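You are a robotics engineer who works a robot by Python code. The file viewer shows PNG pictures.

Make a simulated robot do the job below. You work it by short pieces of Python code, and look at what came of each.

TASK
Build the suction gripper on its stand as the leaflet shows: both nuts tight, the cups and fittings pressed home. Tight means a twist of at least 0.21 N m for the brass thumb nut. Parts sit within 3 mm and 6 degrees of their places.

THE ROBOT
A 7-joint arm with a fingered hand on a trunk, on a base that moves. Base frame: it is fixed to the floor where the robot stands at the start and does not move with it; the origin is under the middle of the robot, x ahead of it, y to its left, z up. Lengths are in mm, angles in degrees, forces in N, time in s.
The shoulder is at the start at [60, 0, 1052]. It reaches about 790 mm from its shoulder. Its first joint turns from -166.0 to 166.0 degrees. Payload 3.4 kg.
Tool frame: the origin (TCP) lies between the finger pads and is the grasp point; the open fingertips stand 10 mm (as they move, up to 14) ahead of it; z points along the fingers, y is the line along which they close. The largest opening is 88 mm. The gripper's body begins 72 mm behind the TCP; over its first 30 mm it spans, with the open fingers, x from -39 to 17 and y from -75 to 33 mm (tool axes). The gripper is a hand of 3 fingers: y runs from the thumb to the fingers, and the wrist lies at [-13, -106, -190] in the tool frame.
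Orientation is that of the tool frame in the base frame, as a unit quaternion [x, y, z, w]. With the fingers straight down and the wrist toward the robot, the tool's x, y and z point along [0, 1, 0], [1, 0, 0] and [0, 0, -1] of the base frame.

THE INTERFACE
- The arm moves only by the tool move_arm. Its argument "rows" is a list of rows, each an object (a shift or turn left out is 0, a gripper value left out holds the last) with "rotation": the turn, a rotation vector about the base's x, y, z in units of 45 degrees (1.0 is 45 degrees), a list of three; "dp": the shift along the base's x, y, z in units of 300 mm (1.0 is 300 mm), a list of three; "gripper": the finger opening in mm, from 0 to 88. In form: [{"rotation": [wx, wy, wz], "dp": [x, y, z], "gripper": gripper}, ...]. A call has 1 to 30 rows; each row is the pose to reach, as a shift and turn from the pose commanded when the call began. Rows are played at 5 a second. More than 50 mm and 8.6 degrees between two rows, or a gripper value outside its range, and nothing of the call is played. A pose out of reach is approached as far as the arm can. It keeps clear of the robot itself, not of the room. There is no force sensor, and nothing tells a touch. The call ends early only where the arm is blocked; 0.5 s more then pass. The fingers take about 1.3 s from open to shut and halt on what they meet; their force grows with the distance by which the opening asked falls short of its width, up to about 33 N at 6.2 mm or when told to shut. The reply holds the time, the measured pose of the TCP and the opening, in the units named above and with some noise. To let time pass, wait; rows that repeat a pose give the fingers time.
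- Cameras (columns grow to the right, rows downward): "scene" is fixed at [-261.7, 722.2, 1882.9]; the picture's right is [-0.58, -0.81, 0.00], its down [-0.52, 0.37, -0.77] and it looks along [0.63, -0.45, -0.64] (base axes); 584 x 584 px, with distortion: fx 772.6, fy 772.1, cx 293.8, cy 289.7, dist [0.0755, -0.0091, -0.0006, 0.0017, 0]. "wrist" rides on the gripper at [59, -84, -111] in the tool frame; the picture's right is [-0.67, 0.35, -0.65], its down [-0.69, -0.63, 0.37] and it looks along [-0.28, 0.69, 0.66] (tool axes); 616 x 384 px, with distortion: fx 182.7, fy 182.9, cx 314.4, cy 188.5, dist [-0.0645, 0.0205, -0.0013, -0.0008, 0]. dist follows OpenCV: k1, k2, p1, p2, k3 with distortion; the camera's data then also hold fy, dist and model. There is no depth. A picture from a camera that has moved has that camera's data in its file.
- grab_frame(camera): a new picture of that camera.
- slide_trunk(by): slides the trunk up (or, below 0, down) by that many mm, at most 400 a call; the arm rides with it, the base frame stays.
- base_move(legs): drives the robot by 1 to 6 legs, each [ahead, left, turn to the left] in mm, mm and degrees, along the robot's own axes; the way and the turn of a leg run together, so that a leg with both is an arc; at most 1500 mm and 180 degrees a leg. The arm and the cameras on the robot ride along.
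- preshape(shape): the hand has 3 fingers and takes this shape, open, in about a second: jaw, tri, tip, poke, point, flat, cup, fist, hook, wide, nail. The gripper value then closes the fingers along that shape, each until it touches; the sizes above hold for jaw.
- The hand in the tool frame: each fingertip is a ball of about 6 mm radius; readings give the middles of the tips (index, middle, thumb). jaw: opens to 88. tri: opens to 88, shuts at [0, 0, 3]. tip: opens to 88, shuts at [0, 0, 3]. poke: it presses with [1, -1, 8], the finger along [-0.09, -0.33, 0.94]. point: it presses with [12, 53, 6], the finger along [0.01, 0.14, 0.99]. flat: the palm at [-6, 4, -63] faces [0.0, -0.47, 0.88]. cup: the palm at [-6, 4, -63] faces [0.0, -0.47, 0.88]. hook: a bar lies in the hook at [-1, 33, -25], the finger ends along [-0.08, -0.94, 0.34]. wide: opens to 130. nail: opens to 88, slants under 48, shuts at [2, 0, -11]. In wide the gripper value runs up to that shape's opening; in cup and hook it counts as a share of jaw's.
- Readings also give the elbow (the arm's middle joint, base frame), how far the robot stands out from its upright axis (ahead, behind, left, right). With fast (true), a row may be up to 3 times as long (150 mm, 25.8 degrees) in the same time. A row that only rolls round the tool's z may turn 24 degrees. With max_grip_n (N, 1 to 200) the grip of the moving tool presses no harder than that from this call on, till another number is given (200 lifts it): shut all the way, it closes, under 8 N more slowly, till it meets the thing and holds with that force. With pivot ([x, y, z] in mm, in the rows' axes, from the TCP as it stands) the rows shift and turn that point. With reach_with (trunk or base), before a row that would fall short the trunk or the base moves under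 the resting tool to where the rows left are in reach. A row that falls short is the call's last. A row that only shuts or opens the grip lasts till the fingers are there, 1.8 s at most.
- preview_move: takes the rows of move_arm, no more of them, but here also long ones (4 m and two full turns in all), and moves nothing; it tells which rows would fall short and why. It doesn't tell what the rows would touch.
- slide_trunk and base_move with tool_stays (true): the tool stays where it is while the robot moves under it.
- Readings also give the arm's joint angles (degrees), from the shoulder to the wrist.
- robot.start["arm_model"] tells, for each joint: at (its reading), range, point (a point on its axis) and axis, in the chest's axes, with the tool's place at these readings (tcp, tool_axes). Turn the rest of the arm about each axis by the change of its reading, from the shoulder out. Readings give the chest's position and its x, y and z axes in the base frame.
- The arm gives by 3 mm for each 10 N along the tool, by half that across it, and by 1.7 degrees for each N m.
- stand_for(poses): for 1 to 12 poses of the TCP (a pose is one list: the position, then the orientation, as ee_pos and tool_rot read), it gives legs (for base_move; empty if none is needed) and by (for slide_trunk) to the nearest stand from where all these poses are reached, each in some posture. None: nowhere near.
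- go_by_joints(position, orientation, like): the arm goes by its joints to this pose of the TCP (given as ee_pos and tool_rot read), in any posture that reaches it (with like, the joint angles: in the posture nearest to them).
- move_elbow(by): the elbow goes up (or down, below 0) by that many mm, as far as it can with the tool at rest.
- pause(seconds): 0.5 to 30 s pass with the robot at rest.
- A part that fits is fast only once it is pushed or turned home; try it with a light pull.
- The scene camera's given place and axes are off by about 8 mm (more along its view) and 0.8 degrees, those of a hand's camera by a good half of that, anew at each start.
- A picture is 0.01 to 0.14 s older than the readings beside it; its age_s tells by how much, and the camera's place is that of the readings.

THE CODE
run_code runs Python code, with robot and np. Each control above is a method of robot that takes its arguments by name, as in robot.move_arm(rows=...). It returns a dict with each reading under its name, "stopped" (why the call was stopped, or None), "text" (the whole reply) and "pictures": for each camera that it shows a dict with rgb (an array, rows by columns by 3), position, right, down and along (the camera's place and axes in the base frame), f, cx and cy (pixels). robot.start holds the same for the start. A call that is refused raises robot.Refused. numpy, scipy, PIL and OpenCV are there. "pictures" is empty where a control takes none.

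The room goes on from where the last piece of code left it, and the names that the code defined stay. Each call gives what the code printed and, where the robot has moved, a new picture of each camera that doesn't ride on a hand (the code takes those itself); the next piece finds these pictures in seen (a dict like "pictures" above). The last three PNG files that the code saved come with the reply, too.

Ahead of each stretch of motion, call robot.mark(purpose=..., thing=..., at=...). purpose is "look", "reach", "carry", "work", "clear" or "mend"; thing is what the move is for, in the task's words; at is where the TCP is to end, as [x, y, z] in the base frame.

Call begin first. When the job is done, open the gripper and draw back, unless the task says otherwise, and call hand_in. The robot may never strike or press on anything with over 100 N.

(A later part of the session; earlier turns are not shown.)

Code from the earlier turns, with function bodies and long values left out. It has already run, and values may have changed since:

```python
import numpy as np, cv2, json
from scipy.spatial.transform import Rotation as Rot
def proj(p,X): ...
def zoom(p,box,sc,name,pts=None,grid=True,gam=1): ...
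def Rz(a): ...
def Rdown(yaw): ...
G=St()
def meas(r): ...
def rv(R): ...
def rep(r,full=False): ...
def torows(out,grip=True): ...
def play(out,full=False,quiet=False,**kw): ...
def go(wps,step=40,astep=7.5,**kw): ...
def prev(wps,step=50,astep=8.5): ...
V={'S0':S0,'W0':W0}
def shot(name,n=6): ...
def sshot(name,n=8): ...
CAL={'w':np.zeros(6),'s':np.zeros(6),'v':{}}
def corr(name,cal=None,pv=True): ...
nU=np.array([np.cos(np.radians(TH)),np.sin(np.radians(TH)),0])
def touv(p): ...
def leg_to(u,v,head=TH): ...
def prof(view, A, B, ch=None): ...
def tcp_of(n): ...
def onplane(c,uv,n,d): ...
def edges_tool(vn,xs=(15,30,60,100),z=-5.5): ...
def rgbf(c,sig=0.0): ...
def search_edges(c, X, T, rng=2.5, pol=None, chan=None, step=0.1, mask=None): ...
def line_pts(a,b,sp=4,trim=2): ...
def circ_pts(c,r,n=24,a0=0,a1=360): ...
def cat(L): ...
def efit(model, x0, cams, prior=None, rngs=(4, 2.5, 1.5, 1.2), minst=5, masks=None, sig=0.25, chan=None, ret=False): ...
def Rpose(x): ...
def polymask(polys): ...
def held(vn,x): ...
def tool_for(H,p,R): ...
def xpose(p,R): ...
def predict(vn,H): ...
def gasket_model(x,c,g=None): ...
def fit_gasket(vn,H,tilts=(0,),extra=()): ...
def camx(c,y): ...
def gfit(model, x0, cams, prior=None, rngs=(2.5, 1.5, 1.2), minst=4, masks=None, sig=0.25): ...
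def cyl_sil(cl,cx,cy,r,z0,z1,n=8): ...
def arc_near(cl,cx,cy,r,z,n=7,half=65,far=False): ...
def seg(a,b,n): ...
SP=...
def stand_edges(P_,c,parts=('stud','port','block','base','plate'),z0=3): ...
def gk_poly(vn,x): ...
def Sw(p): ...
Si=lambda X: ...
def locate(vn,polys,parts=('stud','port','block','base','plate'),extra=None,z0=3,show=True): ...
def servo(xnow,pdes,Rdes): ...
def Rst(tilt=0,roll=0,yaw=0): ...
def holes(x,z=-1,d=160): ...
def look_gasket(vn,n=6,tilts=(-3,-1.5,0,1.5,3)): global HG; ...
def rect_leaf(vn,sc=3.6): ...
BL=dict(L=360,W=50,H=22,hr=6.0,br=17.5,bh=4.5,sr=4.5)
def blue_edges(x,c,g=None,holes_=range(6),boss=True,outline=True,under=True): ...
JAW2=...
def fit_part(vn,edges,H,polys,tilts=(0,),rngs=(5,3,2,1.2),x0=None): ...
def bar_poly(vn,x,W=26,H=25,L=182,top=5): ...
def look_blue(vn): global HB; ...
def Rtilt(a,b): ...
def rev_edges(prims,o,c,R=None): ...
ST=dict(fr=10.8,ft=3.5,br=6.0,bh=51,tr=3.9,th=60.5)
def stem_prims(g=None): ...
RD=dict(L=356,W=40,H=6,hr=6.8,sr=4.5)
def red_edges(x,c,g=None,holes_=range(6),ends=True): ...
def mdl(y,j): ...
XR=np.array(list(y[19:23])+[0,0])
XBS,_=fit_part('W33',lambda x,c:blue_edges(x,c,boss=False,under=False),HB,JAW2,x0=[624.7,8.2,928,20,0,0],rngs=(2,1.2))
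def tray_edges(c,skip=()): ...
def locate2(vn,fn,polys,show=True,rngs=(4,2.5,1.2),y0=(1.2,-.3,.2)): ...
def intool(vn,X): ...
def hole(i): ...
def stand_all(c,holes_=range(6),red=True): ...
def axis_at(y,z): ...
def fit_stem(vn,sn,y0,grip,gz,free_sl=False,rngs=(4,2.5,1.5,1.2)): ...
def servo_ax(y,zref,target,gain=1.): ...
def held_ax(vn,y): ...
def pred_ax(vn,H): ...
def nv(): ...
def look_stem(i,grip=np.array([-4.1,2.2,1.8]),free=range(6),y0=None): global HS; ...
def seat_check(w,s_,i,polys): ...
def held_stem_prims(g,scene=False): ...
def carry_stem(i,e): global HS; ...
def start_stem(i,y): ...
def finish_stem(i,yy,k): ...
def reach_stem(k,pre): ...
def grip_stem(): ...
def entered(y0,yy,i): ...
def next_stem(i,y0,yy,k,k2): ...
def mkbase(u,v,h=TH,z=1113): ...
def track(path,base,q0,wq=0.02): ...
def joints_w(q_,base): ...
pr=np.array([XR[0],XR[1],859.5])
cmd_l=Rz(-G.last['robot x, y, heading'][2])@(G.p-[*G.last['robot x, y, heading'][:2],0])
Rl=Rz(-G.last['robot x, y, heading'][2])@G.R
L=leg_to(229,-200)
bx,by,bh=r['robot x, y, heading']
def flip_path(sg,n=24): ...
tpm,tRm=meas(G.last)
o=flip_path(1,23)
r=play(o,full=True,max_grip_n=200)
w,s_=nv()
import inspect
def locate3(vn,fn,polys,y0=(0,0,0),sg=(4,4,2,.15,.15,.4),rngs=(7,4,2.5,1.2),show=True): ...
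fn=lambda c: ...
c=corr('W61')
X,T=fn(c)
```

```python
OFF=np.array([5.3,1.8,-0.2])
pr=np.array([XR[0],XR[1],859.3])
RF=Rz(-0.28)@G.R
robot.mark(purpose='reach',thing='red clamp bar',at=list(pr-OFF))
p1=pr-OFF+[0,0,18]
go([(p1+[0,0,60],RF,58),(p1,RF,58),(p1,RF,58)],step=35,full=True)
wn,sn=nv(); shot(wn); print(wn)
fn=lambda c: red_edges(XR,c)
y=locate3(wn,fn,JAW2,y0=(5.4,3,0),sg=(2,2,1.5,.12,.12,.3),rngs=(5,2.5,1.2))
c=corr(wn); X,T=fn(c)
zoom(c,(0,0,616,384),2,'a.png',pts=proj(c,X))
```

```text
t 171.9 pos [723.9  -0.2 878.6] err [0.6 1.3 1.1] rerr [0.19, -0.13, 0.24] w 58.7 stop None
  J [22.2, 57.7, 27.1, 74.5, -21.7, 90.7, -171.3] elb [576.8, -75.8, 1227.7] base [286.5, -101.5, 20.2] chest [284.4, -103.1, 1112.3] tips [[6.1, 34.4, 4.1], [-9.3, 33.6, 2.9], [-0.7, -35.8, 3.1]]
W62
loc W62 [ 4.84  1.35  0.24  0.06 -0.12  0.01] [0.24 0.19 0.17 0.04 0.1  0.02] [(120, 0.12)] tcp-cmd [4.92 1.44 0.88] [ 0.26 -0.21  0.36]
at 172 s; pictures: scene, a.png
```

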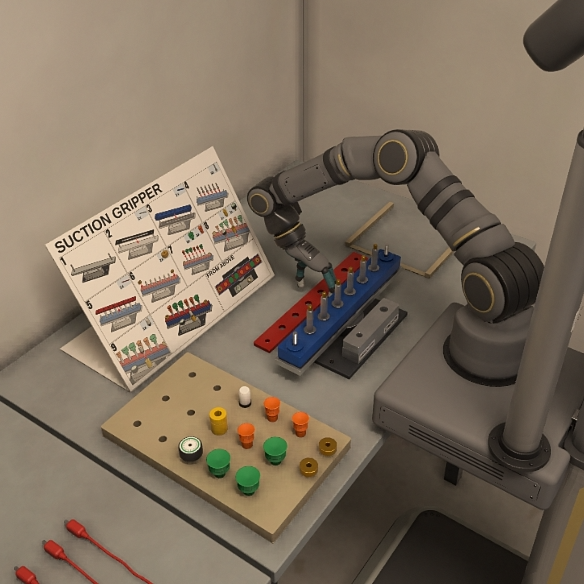

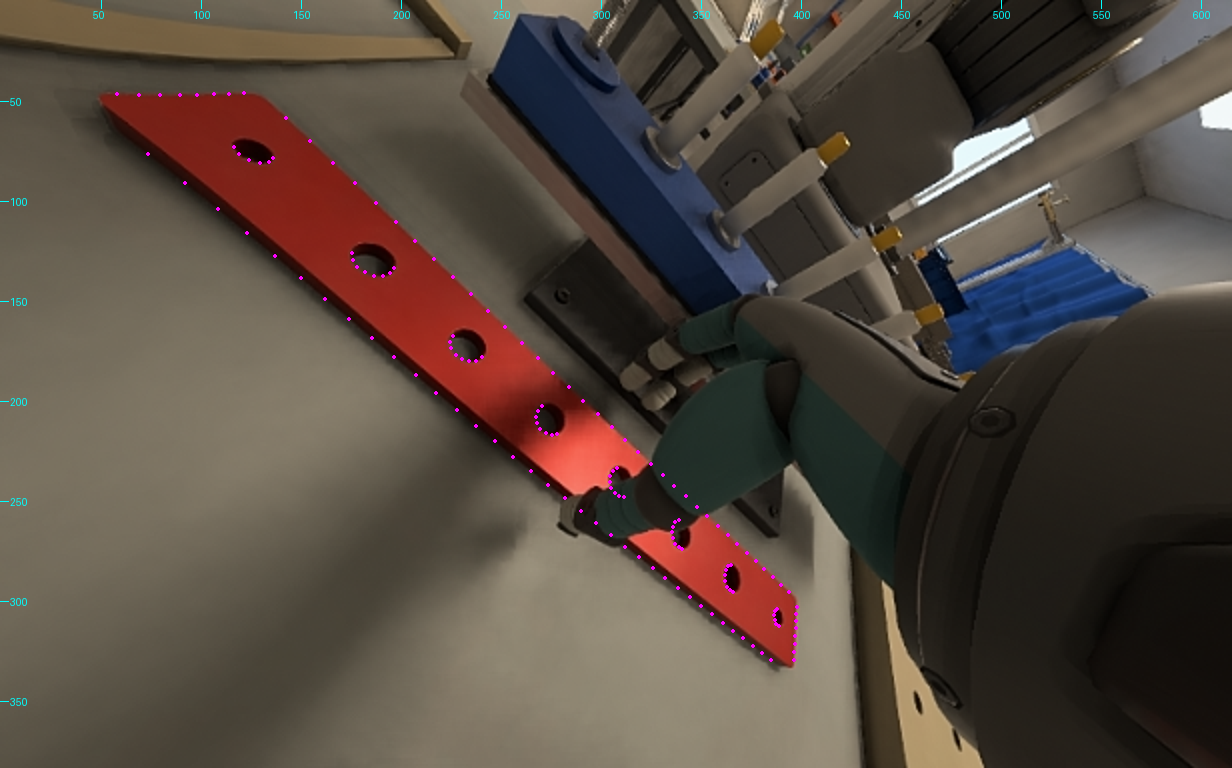

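```python
tp,tR=tcp_of(wn)
xd=RF[:,0]
tgt=np.array([XR[0],XR[1],859.0])+1.2*xd
p2=G.p+(tgt-tp)
Rg=Rot.from_rotvec(np.radians([-0.2,0.2,-0.3])).as_matrix()@G.R
print(p2)
play([(p2+[0,0,6],Rg,52),(p2,Rg,50),(p2,Rg,50)],full=True)
play([(p2,Rg,0),(p2,Rg,0)],full=True,max_grip_n=25)
wn,sn=nv(); shot(wn); print(wn)
y=locate3(wn,fn,JAW2,y0=(4.8,1.5,0),sg=(2,2,1.5,.12,.12,.3),rngs=(5,2.5,1.2))
c=corr(wn); X,T=fn(c)
zoom(c,(0,0,616,384),2,'a.png',pts=proj(c,X))
zoom(c,(240,150,400,290),6,'b.png')
```

```text
[724.1  -2.3 858.1]
t 173.1 pos [725.1   0.  860.1] err [1.  2.3 2. ] rerr [0.36, -0.17, 0.13] w 49.3 stop None
  J [21.7, 60.5, 26.5, 73.3, -22.2, 89.2, -170.9] elb [581.2, -75.2, 1213.4] base [286.5, -101.5, 20.2] chest [284.5, -103.1, 1112.3] tips [[4.8, 29.1, 3.1], [-9.6, 30.1, 3.3], [0.0, -33.6, 2.5]]
t 174.3 pos [724.6  -0.1 860.2] err [0.5 2.2 2.1] rerr [0.29, -0.27, 0.13] w 39.8 stop None
  J [21.8, 60.4, 26.5, 73.5, -22.1, 89.0, -170.9] elb [580.1, -78.0, 1217.3] base [286.5, -101.5, 20.2] chest [284.2, -103.2, 1112.3] tips [[5.0, 25.2, 3.2], [-9.4, 27.1, 3.1], [-0.2, -24.9, 2.7]]
W63
loc W63 [ 7.11  1.98  0.08  0.04 -0.08  0.15] [0.19 0.16 0.17 0.04 0.09 0.02] [(121, 0.11)] tcp-cmd [6.84 2.71 1.18] [ 0.38 -0.46  0.19]
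at 174 s; pictures: scene, a.png, b.png
```

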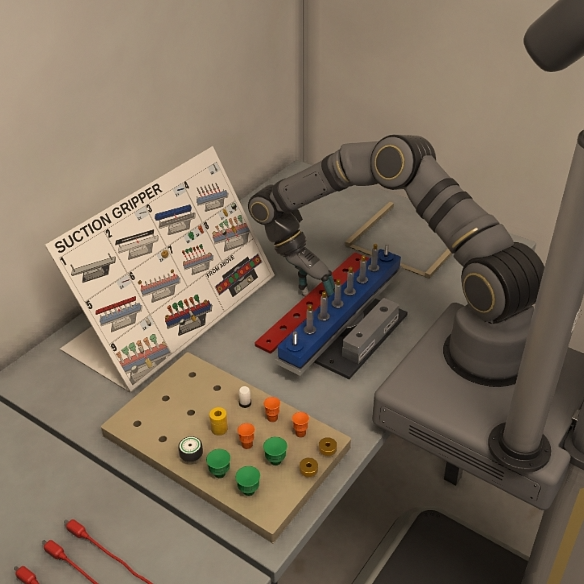

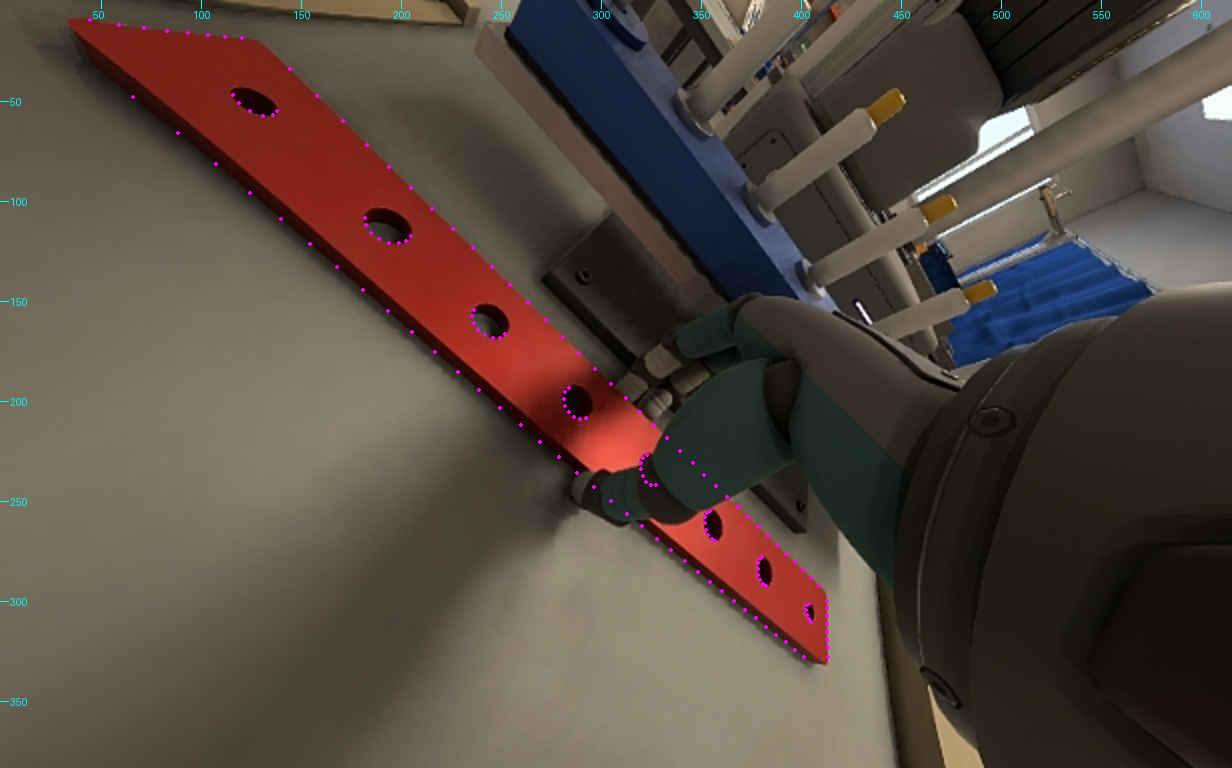

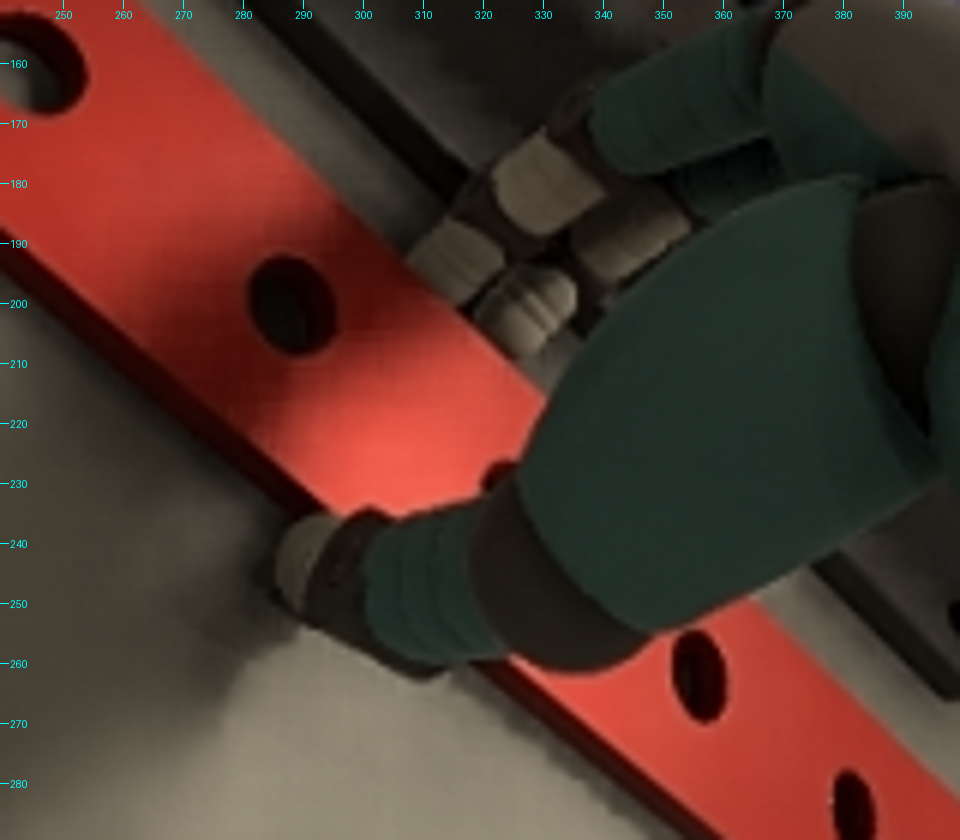

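```python
robot.mark(purpose='carry',thing='red clamp bar',at=[620,6,935])
p=G.p.copy()
play([(p,G.R,0),(p+[0,0,3],G.R,0),(p+[0,0,9],G.R,0),(p+[0,0,18],G.R,0),(p+[0,0,30],G.R,0)],full=True)
HR0=held(wn,XR); print(HR0)
wn,sn=nv(); shot(wn); print(wn)
CAL['v'][wn]=np.array([4.8,1.5,0,0,0,0.])
x,HR=fit_part(wn,lambda y,c:red_edges(y,c),HR0,JAW2)
c=corr(wn); X,T=red_edges(x,c)
zoom(c,(0,0,616,384),2,'a.png',pts=proj(c,X))
```

```text
t 176.0 pos [724.2  -1.  886.8] err [ 0.1  1.3 -1.3] rerr [0.2, -0.2, 0.13] w 31.7 stop None
  J [22.4, 56.7, 27.3, 74.4, -21.2, 91.8, -171.0] elb [578.1, -77.1, 1228.0] base [286.5, -101.5, 20.2] chest [284.8, -103.1, 1112.3] tips [[4.8, 24.2, 3.3], [-9.4, 25.0, 2.8], [-0.1, -21.9, 1.4]]
(array([-0.6,  2.2,  2. ]), array([[-0., -1., -0.],
       [-1.,  0., -0.],
       [ 0.,  0., -1.]]))
W64
part [727.28  -0.47 885.49  19.49   1.2   -0.04] [0.05 0.09 0.05 0.03 0.18 0.03] [(121, 0.18)] [-0.61  2.7   2.39] [   1.82    0.12 -179.58]
at 176 s; pictures: scene, a.png
```

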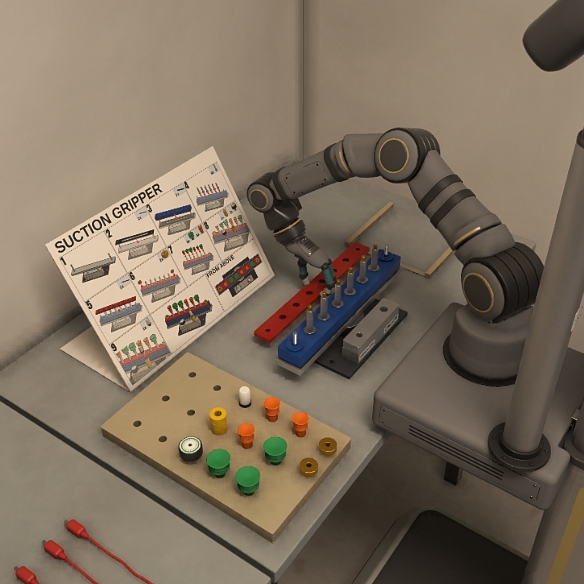

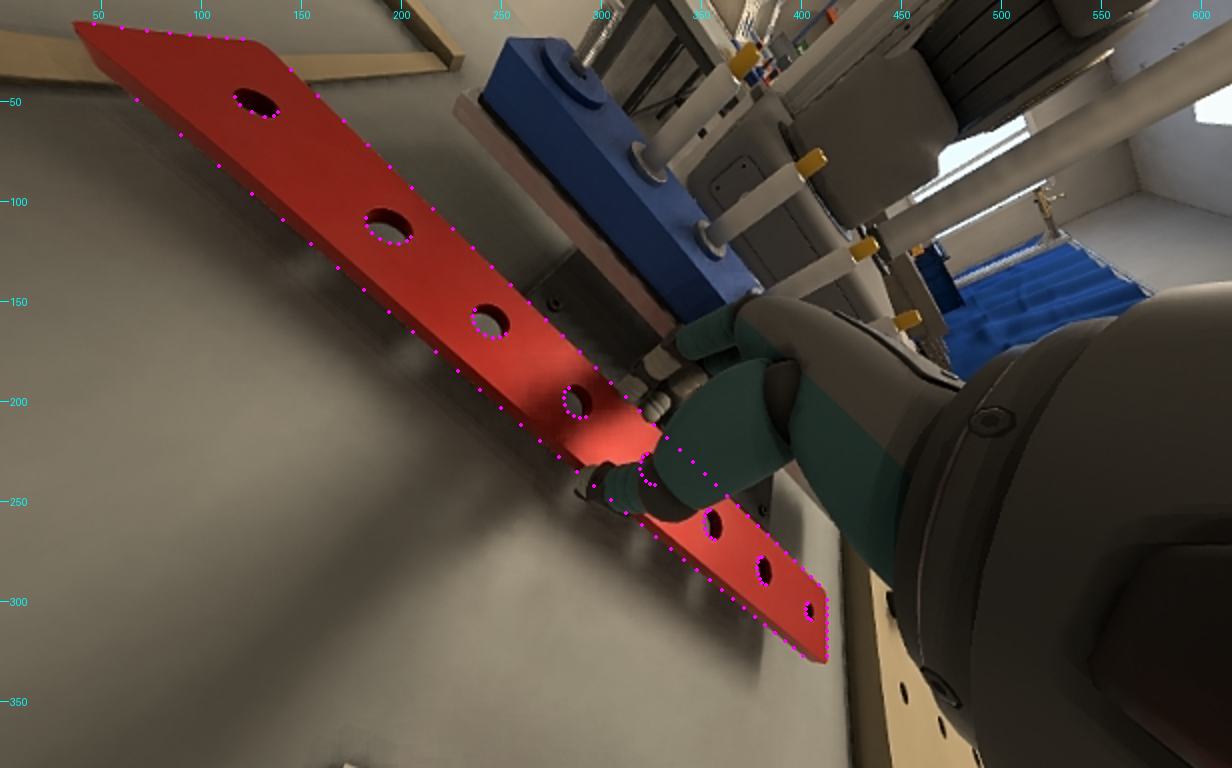

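```python
print(hole(0),hole(5),Sw([0,160,0]),Sw([0,-160,0]), XBS)
pc=(Sw([0,160,0])+Sw([0,-160,0]))/2
Rdes=Rpose([0,0,0,20.0,0,0])
ph,Rh=servo(x,[XBS[0],XBS[1],1003],Rdes)
print(ph,rv(Rh@G.R.T))
pl=np.array([G.p[0],G.p[1],1003])
prev([(pl,G.R,0),(ph,Rh,0),(ph-[0,0,62],Rh,0)])
```

```text
[586.2 114.2 928.4] [662.7 -97.4 928.6] [570. 158. 901.] [ 679.7 -142.6  901. ] [624.5   8.4 928.5  19.9  -0.2  -0. ]
[ 621.2    6.5 1005.6] [ 0.4 -1.1  0.5]
every row is in reach
fingertips at the last pose, as now bent (base frame): [[601.0, -6.0, 940.0], [595.0, 7.0, 940.0], [642.0, 14.0, 942.0]]
at 176 s; pictures: scene
```

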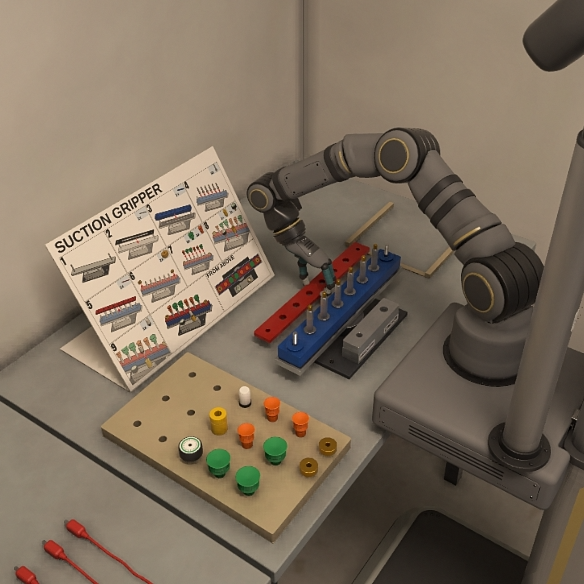

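```python
pl=np.array([G.p[0]-28*np.cos(np.radians(20)),G.p[1]-28*np.sin(np.radians(20)),1003])
pm=np.array([G.p[0]-5,G.p[1]-2,945])
go([(pm,G.R,0),(pl,Rh,0)],step=20,full=True)
wn,sn=nv(); shot(wn); print(wn)
CAL['v'][wn]=np.array([4.8,1.5,0,0,0,0.])
x,HR=fit_part(wn,lambda y,c:red_edges(y,c),HR,JAW2)
c=corr(wn); X,T=red_edges(x,c)
zoom(c,(0,0,616,384),2,'a.png',pts=proj(c,X))
```

```text
t 178.1 pos [ 696.8  -10.8 1002.3] err [-1.   1.  -0.7] rerr [0.03, -0.27, 0.04] w 31.6 stop None
  J [27.7, 37.4, 31.7, 84.3, -16.0, 99.8, -172.6] elb [526.0, -89.2, 1300.6] base [286.5, -101.5, 20.2] chest [284.6, -103.1, 1112.3] tips [[4.8, 24.2, 3.3], [-9.4, 25.0, 2.8], [-0.1, -21.9, 1.4]]
W65
part [699.15 -11.82 999.01  19.93  -0.34  -0.04] [0.05 0.07 0.06 0.03 0.18 0.03] [(115, 0.15)] [-0.38  2.58  2.36] [   1.07   -0.2  -179.72]
at 178 s; pictures: scene, a.png
```

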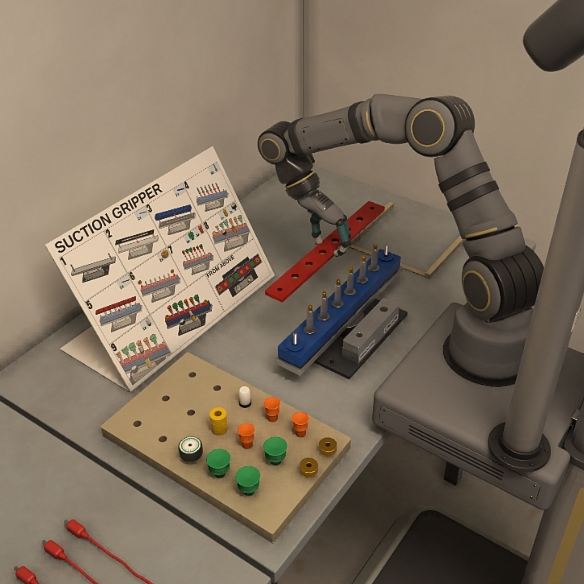

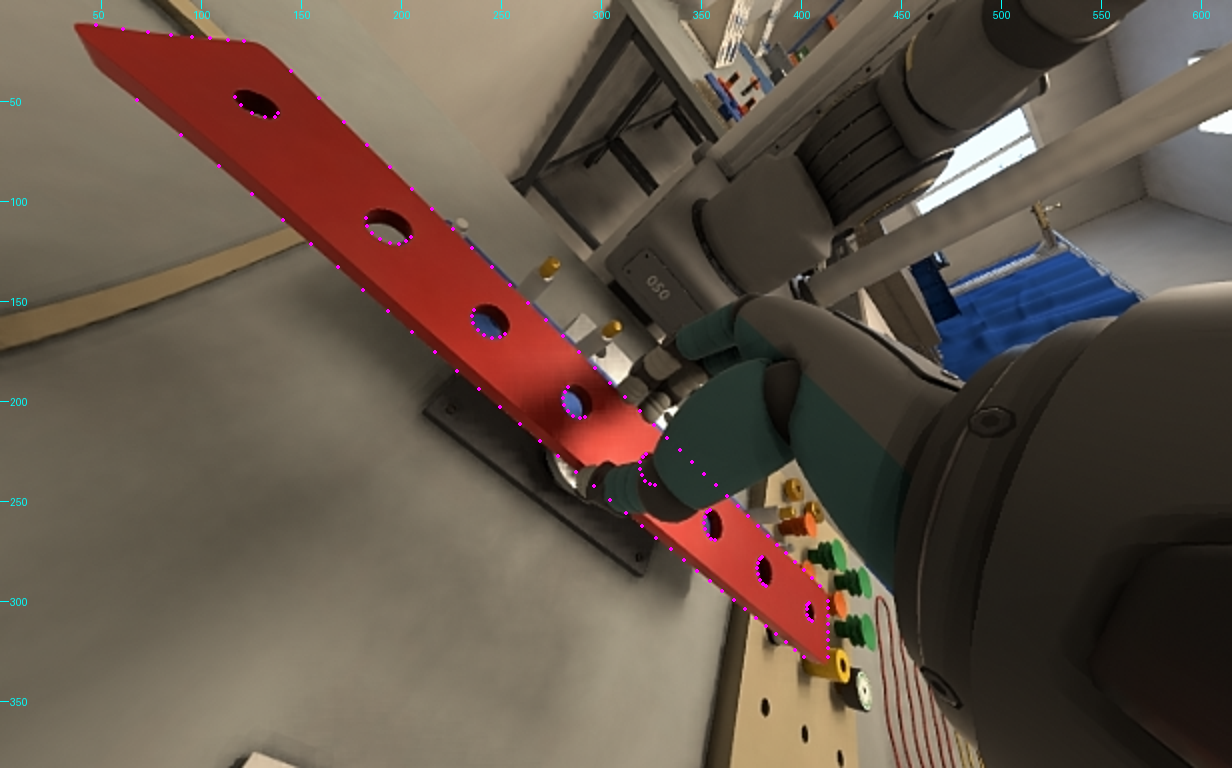

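```python
ph,Rh=servo(x,[XBS[0],XBS[1],1003],Rdes); ph=ph+[-1,0,0]
print(ph,rv(Rh@G.R.T))
pm=G.p+(ph-G.p)*0.3; pm[2]=ph[2]+1
go([(pm,Rh,0),(ph,Rh,0),(ph,Rh,0)],step=18,full=True)
wn,sn=nv(); shot(wn); sshot(sn); print(wn)
CAL['v'][wn]=np.array([4.8,1.5,0,0,0,0.])
x,HR=fit_part(wn,lambda y,c:red_edges(y,c),HR,JAW2)
c=corr(wn); X,T=cat([red_edges(x,c),blue_edges(XBS,c,holes_=[],boss=False)])
zoom(c,(0,0,616,384),2,'a.png',pts=proj(c,X))
zoom(V[sn],(240,170,420,390),5,'b.png')
```

```text
[ 622.1    8.4 1007. ] [-0.1  0.3  0.1]
t 179.8 pos [ 621.7    8.6 1007. ] err [-0.4  0.2 -0. ] rerr [0.08, -0.44, 0.06] w 31.6 stop None
  J [29.8, 23.9, 35.7, 104.0, -8.8, 92.6, -169.3] elb [475.0, -89.1, 1337.8] base [286.5, -101.5, 20.2] chest [284.3, -103.1, 1112.3] tips [[4.8, 24.2, 3.3], [-9.4, 25.0, 2.8], [-0.1, -21.9, 1.4]]
W66
part [ 623.24    8.71 1002.38   19.97   -0.06   -0.  ] [0.05 0.08 0.06 0.03 0.18 0.03] [(120, 0.19)] [-0.47  2.57  2.47] [   1.44   -0.08 -179.7 ]
at 180 s; pictures: scene, a.png, b.png
```

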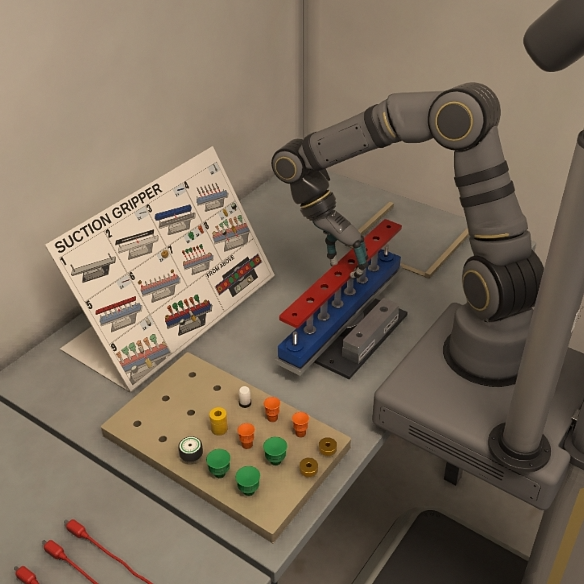

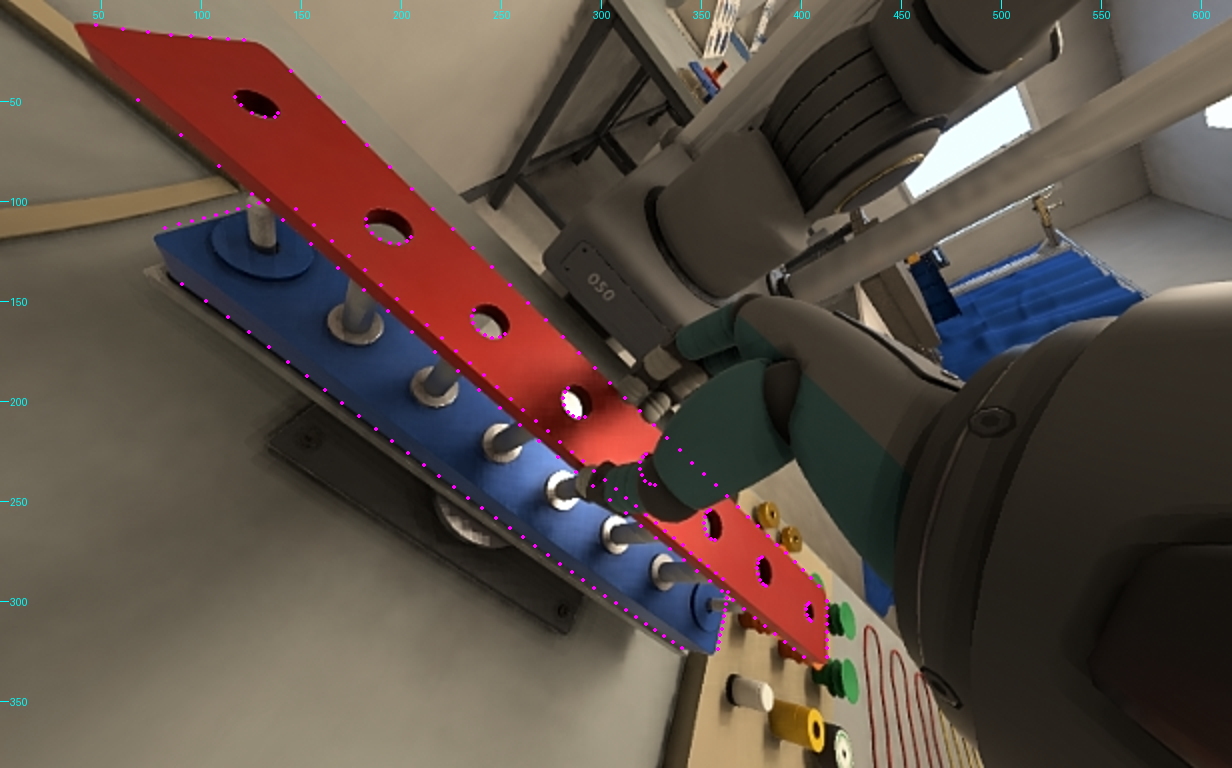

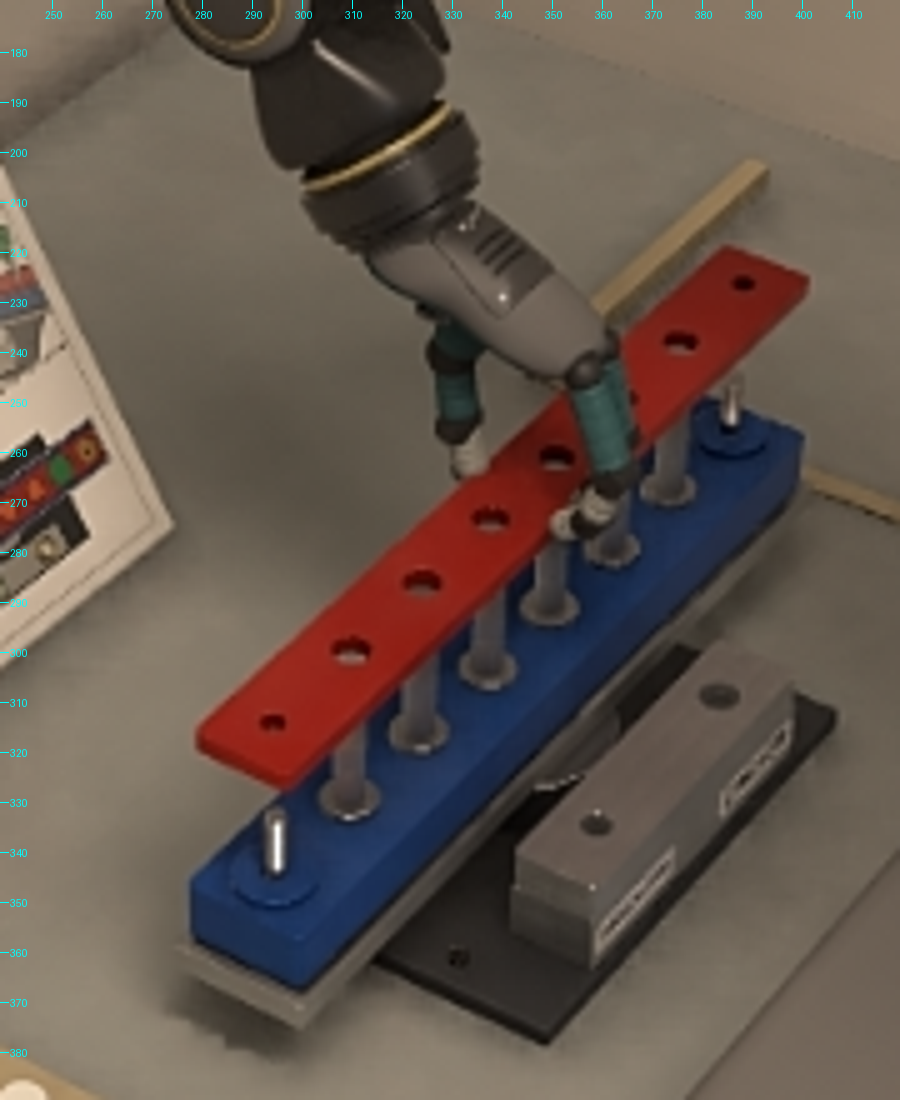

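```python
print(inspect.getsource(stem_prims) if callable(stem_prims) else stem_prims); print(BL,RD); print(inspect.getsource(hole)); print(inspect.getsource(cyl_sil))
def asm_edges(c,zt=30,bar=True):
    E=[]
    for i in range(6):
        o=hole(i)
        E.append(rev_edges([('cyl',6.0,9,zt,8),('side',11,4.5,95,130,3),('near',11,0,70,8)],o,c))
    if bar: E.append(blue_edges(XBS,c,holes_=[],boss=False))
    for sy in(160,-160):
        o=Sw([0,sy,0]); E.append(rev_edges([('cyl',3.72,36,56,8)],o,c))
    return cat(E)
rp=[np.array(q) for q in bar_poly(wn,x,W=22,H=9,L=182)]
y=locate3(wn,asm_edges,list(JAW2)+rp,y0=(4.8,2.5,0),sg=(3,3,1.5,.12,.12,.3),rngs=(5,2.5,1.2))
ok=gfit.ok[0]
c=corr(wn); X,T=asm_edges(c)
zoom(c,(60,80,400,340),4,'a.png',pts=proj(c,X[ok]))
x,HR=fit_part(wn,lambda y,c:red_edges(y,c),HR,JAW2)
print(Si(x[:3]),Si(XBS[:3]))
```

```text
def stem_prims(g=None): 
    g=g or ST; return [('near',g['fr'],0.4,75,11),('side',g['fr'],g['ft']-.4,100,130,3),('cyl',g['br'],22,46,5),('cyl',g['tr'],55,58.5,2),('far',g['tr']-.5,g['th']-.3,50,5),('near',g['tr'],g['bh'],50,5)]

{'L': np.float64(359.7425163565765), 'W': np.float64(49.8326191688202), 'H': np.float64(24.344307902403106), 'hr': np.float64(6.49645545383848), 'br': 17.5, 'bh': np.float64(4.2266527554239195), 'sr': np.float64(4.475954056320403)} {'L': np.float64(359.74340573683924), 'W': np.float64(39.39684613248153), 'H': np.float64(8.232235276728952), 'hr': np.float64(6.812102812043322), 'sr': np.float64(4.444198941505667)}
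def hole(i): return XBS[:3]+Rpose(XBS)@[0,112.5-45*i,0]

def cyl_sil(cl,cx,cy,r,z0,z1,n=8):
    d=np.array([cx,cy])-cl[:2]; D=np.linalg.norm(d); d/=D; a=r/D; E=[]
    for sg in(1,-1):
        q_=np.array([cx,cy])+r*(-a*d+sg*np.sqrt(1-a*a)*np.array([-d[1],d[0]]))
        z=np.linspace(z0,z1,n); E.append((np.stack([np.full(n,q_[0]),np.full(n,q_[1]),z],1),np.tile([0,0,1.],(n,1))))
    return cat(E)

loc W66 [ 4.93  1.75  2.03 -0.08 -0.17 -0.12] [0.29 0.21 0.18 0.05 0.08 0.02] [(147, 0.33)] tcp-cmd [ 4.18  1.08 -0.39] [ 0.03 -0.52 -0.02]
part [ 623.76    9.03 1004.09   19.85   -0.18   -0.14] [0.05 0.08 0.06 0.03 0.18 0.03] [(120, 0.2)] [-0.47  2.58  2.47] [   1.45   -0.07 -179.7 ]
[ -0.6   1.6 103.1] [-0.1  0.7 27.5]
at 180 s; pictures: a.png
```

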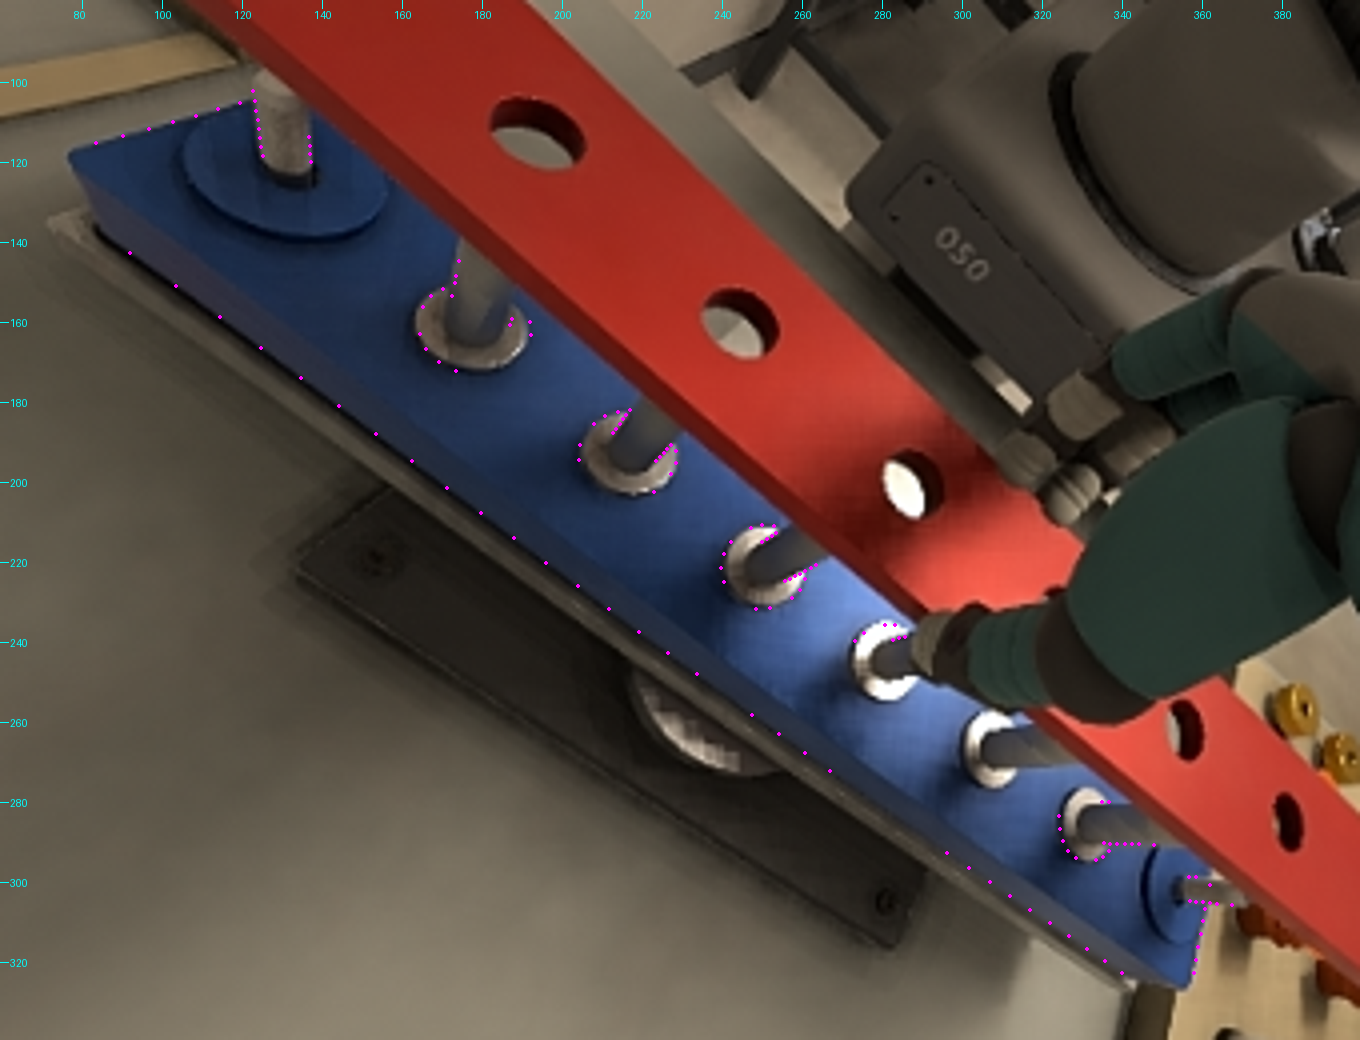

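```python
print(ST)
def asm_edges(c,zt=30,bar=True,boss=True,under=False):
    E=[]
    for i in range(6):
        o=hole(i)
        E.append(rev_edges([('cyl',ST['br'],12,zt,8),('side',ST['fr'],ST['ft']-.4,100,140,4),('near',ST['fr'],0.4,75,11)],o,c))
    if bar: E.append(blue_edges(XBS,c,holes_=[],boss=False,under=under))
    for sy in(160,-160):
        o=Sw([0,sy,0]); E.append(rev_edges([('cyl',3.72,36,56,8)],o,c))
        if boss:
            o=XBS[:3]+Rpose(XBS)@[0,sy,0]; E.append(rev_edges([('near',BL['br'],0,70,12),('side',BL['br'],BL['bh'],105,150,5)],o,c))
    return cat(E)
for kw in [dict(boss=False,bar=False),dict(boss=True,bar=False),dict(boss=True,bar=True,under=True)]:
    f_=lambda c:asm_edges(c,**kw)
    y=locate3(wn,f_,list(JAW2)+rp,y0=(4.8,1.8,1),sg=(3,3,1.5,.12,.12,.3),rngs=(3,2,1.2))
    ok=gfit.ok[0]
    x,HR=fit_part(wn,lambda y,c:red_edges(y,c),HR,JAW2)
    print(Si(x[:3]))
c=corr(wn); X,T=f_(c)
zoom(c,(60,80,400,340),4,'a.png',pts=proj(c,X))
cs=corr(sn)
xs,sd,info=gfit(lambda y,j:(cs,)+red_edges(list(y[:2])+[x[2]]+[y[2],x[4],x[5]],cs),[x[0],x[1],x[3]],[cs],rngs=(2,1.2))
print(xs,sd,info,Si([xs[0],xs[1],1004]))
xb,sd,info=gfit(lambda y,j:(cs,)+blue_edges(list(y[:2])+[XBS[2]]+[y[2],XBS[4],XBS[5]],cs,holes_=[],boss=False),[XBS[0],XBS[1],XBS[3]],[cs],rngs=(2,1.2))
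print(xb,sd,info,Si([xb[0],xb[1],928]))
```

```text
{'fr': np.float64(11.00189067615422), 'ft': np.float64(4.527239897112938), 'br': np.float64(5.934128297157235), 'bh': np.float64(50.86960952276657), 'tr': np.float64(3.713003291660279), 'th': np.float64(60.16319009662004), 'sl': 19.5}
loc W66 [ 5.08  1.46 -0.87  0.06 -0.06 -0.09] [0.34 0.29 0.27 0.08 0.11 0.03] [(117, 0.41)] tcp-cmd [ 4.1   1.01 -3.05] [ 0.16 -0.41  0.01]
part [ 623.68    8.96 1001.44   19.88   -0.16    0.03] [0.05 0.08 0.06 0.03 0.18 0.03] [(120, 0.21)] [-0.46  2.57  2.47] [   1.4    -0.08 -179.7 ]
[ -0.6   1.6 100.4]
loc W66 [ 5.07  1.48 -0.71  0.06 -0.06 -0.11] [0.34 0.24 0.23 0.06 0.11 0.03] [(145, 0.42)] tcp-cmd [ 4.09  1.03 -2.89] [ 0.16 -0.41 -0.  ]
part [ 623.67    9.   1001.6    19.87   -0.12    0.02] [0.05 0.08 0.06 0.03 0.18 0.03] [(120, 0.2)] [-0.48  2.57  2.47] [   1.46   -0.07 -179.7 ]
[ -0.7   1.6 100.6]
loc W66 [ 4.94  2.39  1.15 -0.31 -0.14 -0.11] [0.28 0.21 0.16 0.05 0.08 0.02] [(182, 0.3)] tcp-cmd [ 4.13  1.22 -1.33] [-0.21 -0.5  -0.  ]
part [ 623.72    9.15 1003.15   19.87   -0.08   -0.35] [0.05 0.08 0.06 0.03 0.18 0.03] [(120, 0.2)] [-0.47  2.57  2.47] [   1.44   -0.07 -179.7 ]
[ -0.6   1.7 102.1]
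[624.6   8.1  19.9] [0.1 0.1 0. ] [(130, 0.12)] [ -0.1   0.5 103. ]
[621.3   9.6  20.1] [0.1 0.2 0.1] [(85, 0.23)] [-2.7  3.  27. ]
at 180 s; pictures: a.png
```

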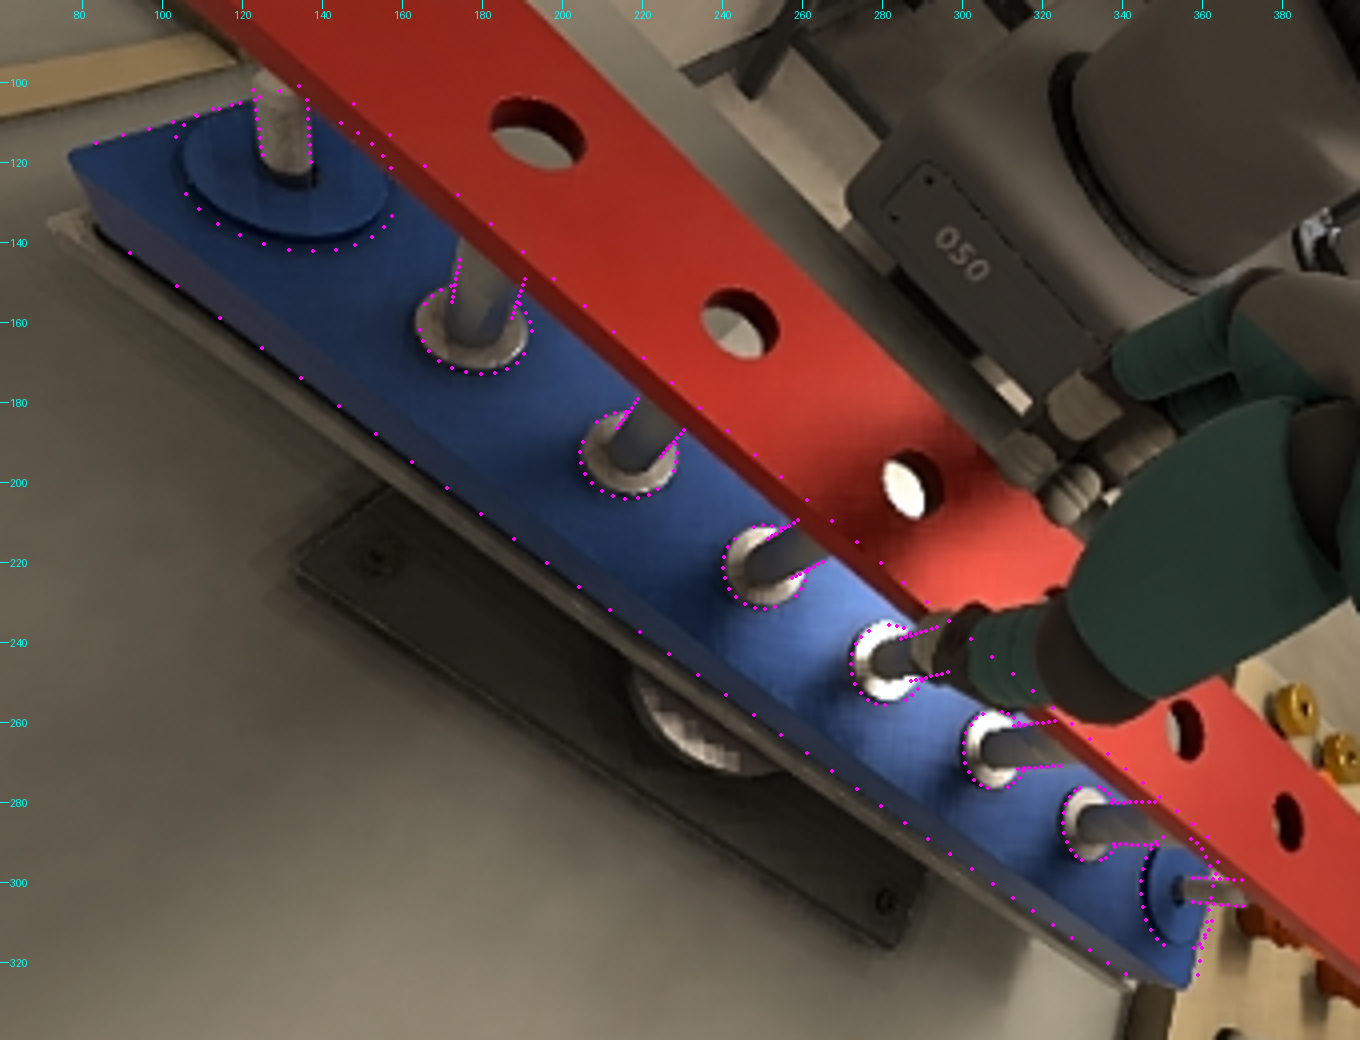

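```python
x[2]=1002.3; x[4]=-0.12; x[5]=-0.1
pt=Sw([-0.1,0.4,0]); Rdes=Rpose([0,0,0,19.97,0,0])
p,R=servo(x,[pt[0],pt[1],991.5],Rdes); print(p-G.p,rv(R@G.R.T))
play([(p+[0,0,5],R,0),(p,R,0),(p,R,0)])
def meas_red(y0=(4.9,1.6,0),zt=30):
    global wn,sn,x,HR
    wn,sn=nv(); shot(wn); print(wn)
    CAL['v'][wn]=np.array(list(y0)+[0,0,0.])
    x,HR=fit_part(wn,lambda y,c:red_edges(y,c),HR,JAW2)
    rp=[np.array(q) for q in bar_poly(wn,x,W=22,H=9,L=182)]
    f_=lambda c:asm_edges(c,boss=False,bar=True,under=True,zt=zt)
    y=locate3(wn,f_,list(JAW2)+rp,y0=y0,sg=(2,2,1.2,.1,.1,.2),rngs=(3,2,1.2)); ok=gfit.ok[0]
    x,HR=fit_part(wn,lambda y,c:red_edges(y,c),HR,JAW2)
    print('in stand',Si(x[:3]),x[3]-SP[3] if len(SP)>3 else '')
    c=corr(wn); X,T=f_(c)
    zoom(c,(20,0,440,340),3,'a.png',pts=proj(c,X[ok]))
meas_red()
```

```text
[  0.9  -1.1 -10.8] [0.1 0.1 0.1]
t 180.5 pos [623.7   9.  994.9] err [ 0.7  1.8 -1.3] rerr [0.16, -0.4, -0.14] w 31.6 stop None
W67
part [625.     7.   991.86  19.92  -0.2    0.16] [0.05 0.08 0.06 0.03 0.17 0.03] [(119, 0.17)] [-0.35  2.64  2.56] [   1.11   -0.08 -179.72]
loc W67 [ 4.36  1.48  0.32  0.01 -0.01 -0.2 ] [0.29 0.25 0.18 0.06 0.08 0.03] [(106, 0.4)] tcp-cmd [ 4.13  0.53 -1.44] [ 0.19 -0.4  -0.23]
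part [624.58   7.26 992.17  19.72  -0.25   0.17] [0.05 0.08 0.06 0.03 0.17 0.03] [(119, 0.2)] [-0.36  2.63  2.55] [   1.06   -0.08 -179.72]
Traceback (most recent call last):
  File "code90", line 17, in <module>
    meas_red()
    ~~~~~~~~^^
  File "code90", line 14, in meas_red
    print('in stand',Si(x[:3]),x[3]-SP[3] if len(SP)>3 else '')
                                    ~~^^^
KeyError: 3
at 181 s; pictures: scene
```

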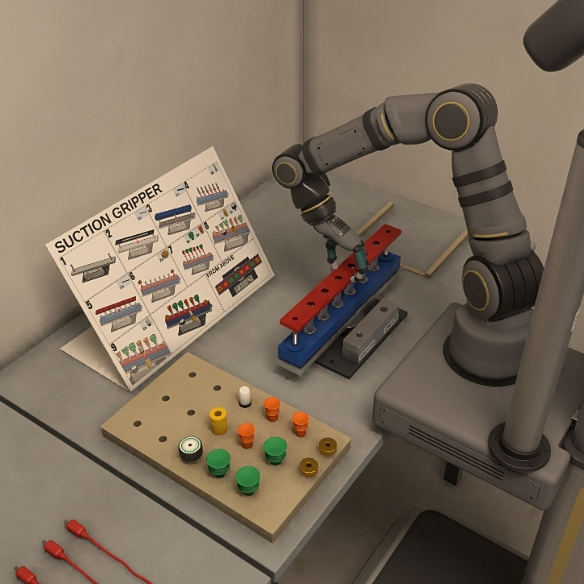

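```python
print(Si(x[:3]))
c=corr(wn); f_=lambda c:asm_edges(c,boss=False,bar=True,under=True,zt=30); X,T=f_(c)
tipsX=np.vstack([circ_pts(hole(i)+[0,0,60],3.5,16)[0] for i in range(6)])
zoom(c,(60,20,400,330),4,'a.png',pts=np.vstack([proj(c,X),proj(c,tipsX)]))
zoom(c,(60,20,400,330),4,'b.png',gam=0.7)
sshot(sn); zoom(V[sn],(260,200,420,380),6,'c.png')
```

```text
[-0.4 -0.3 91.2]
at 181 s; pictures: a.png, b.png, c.png
```

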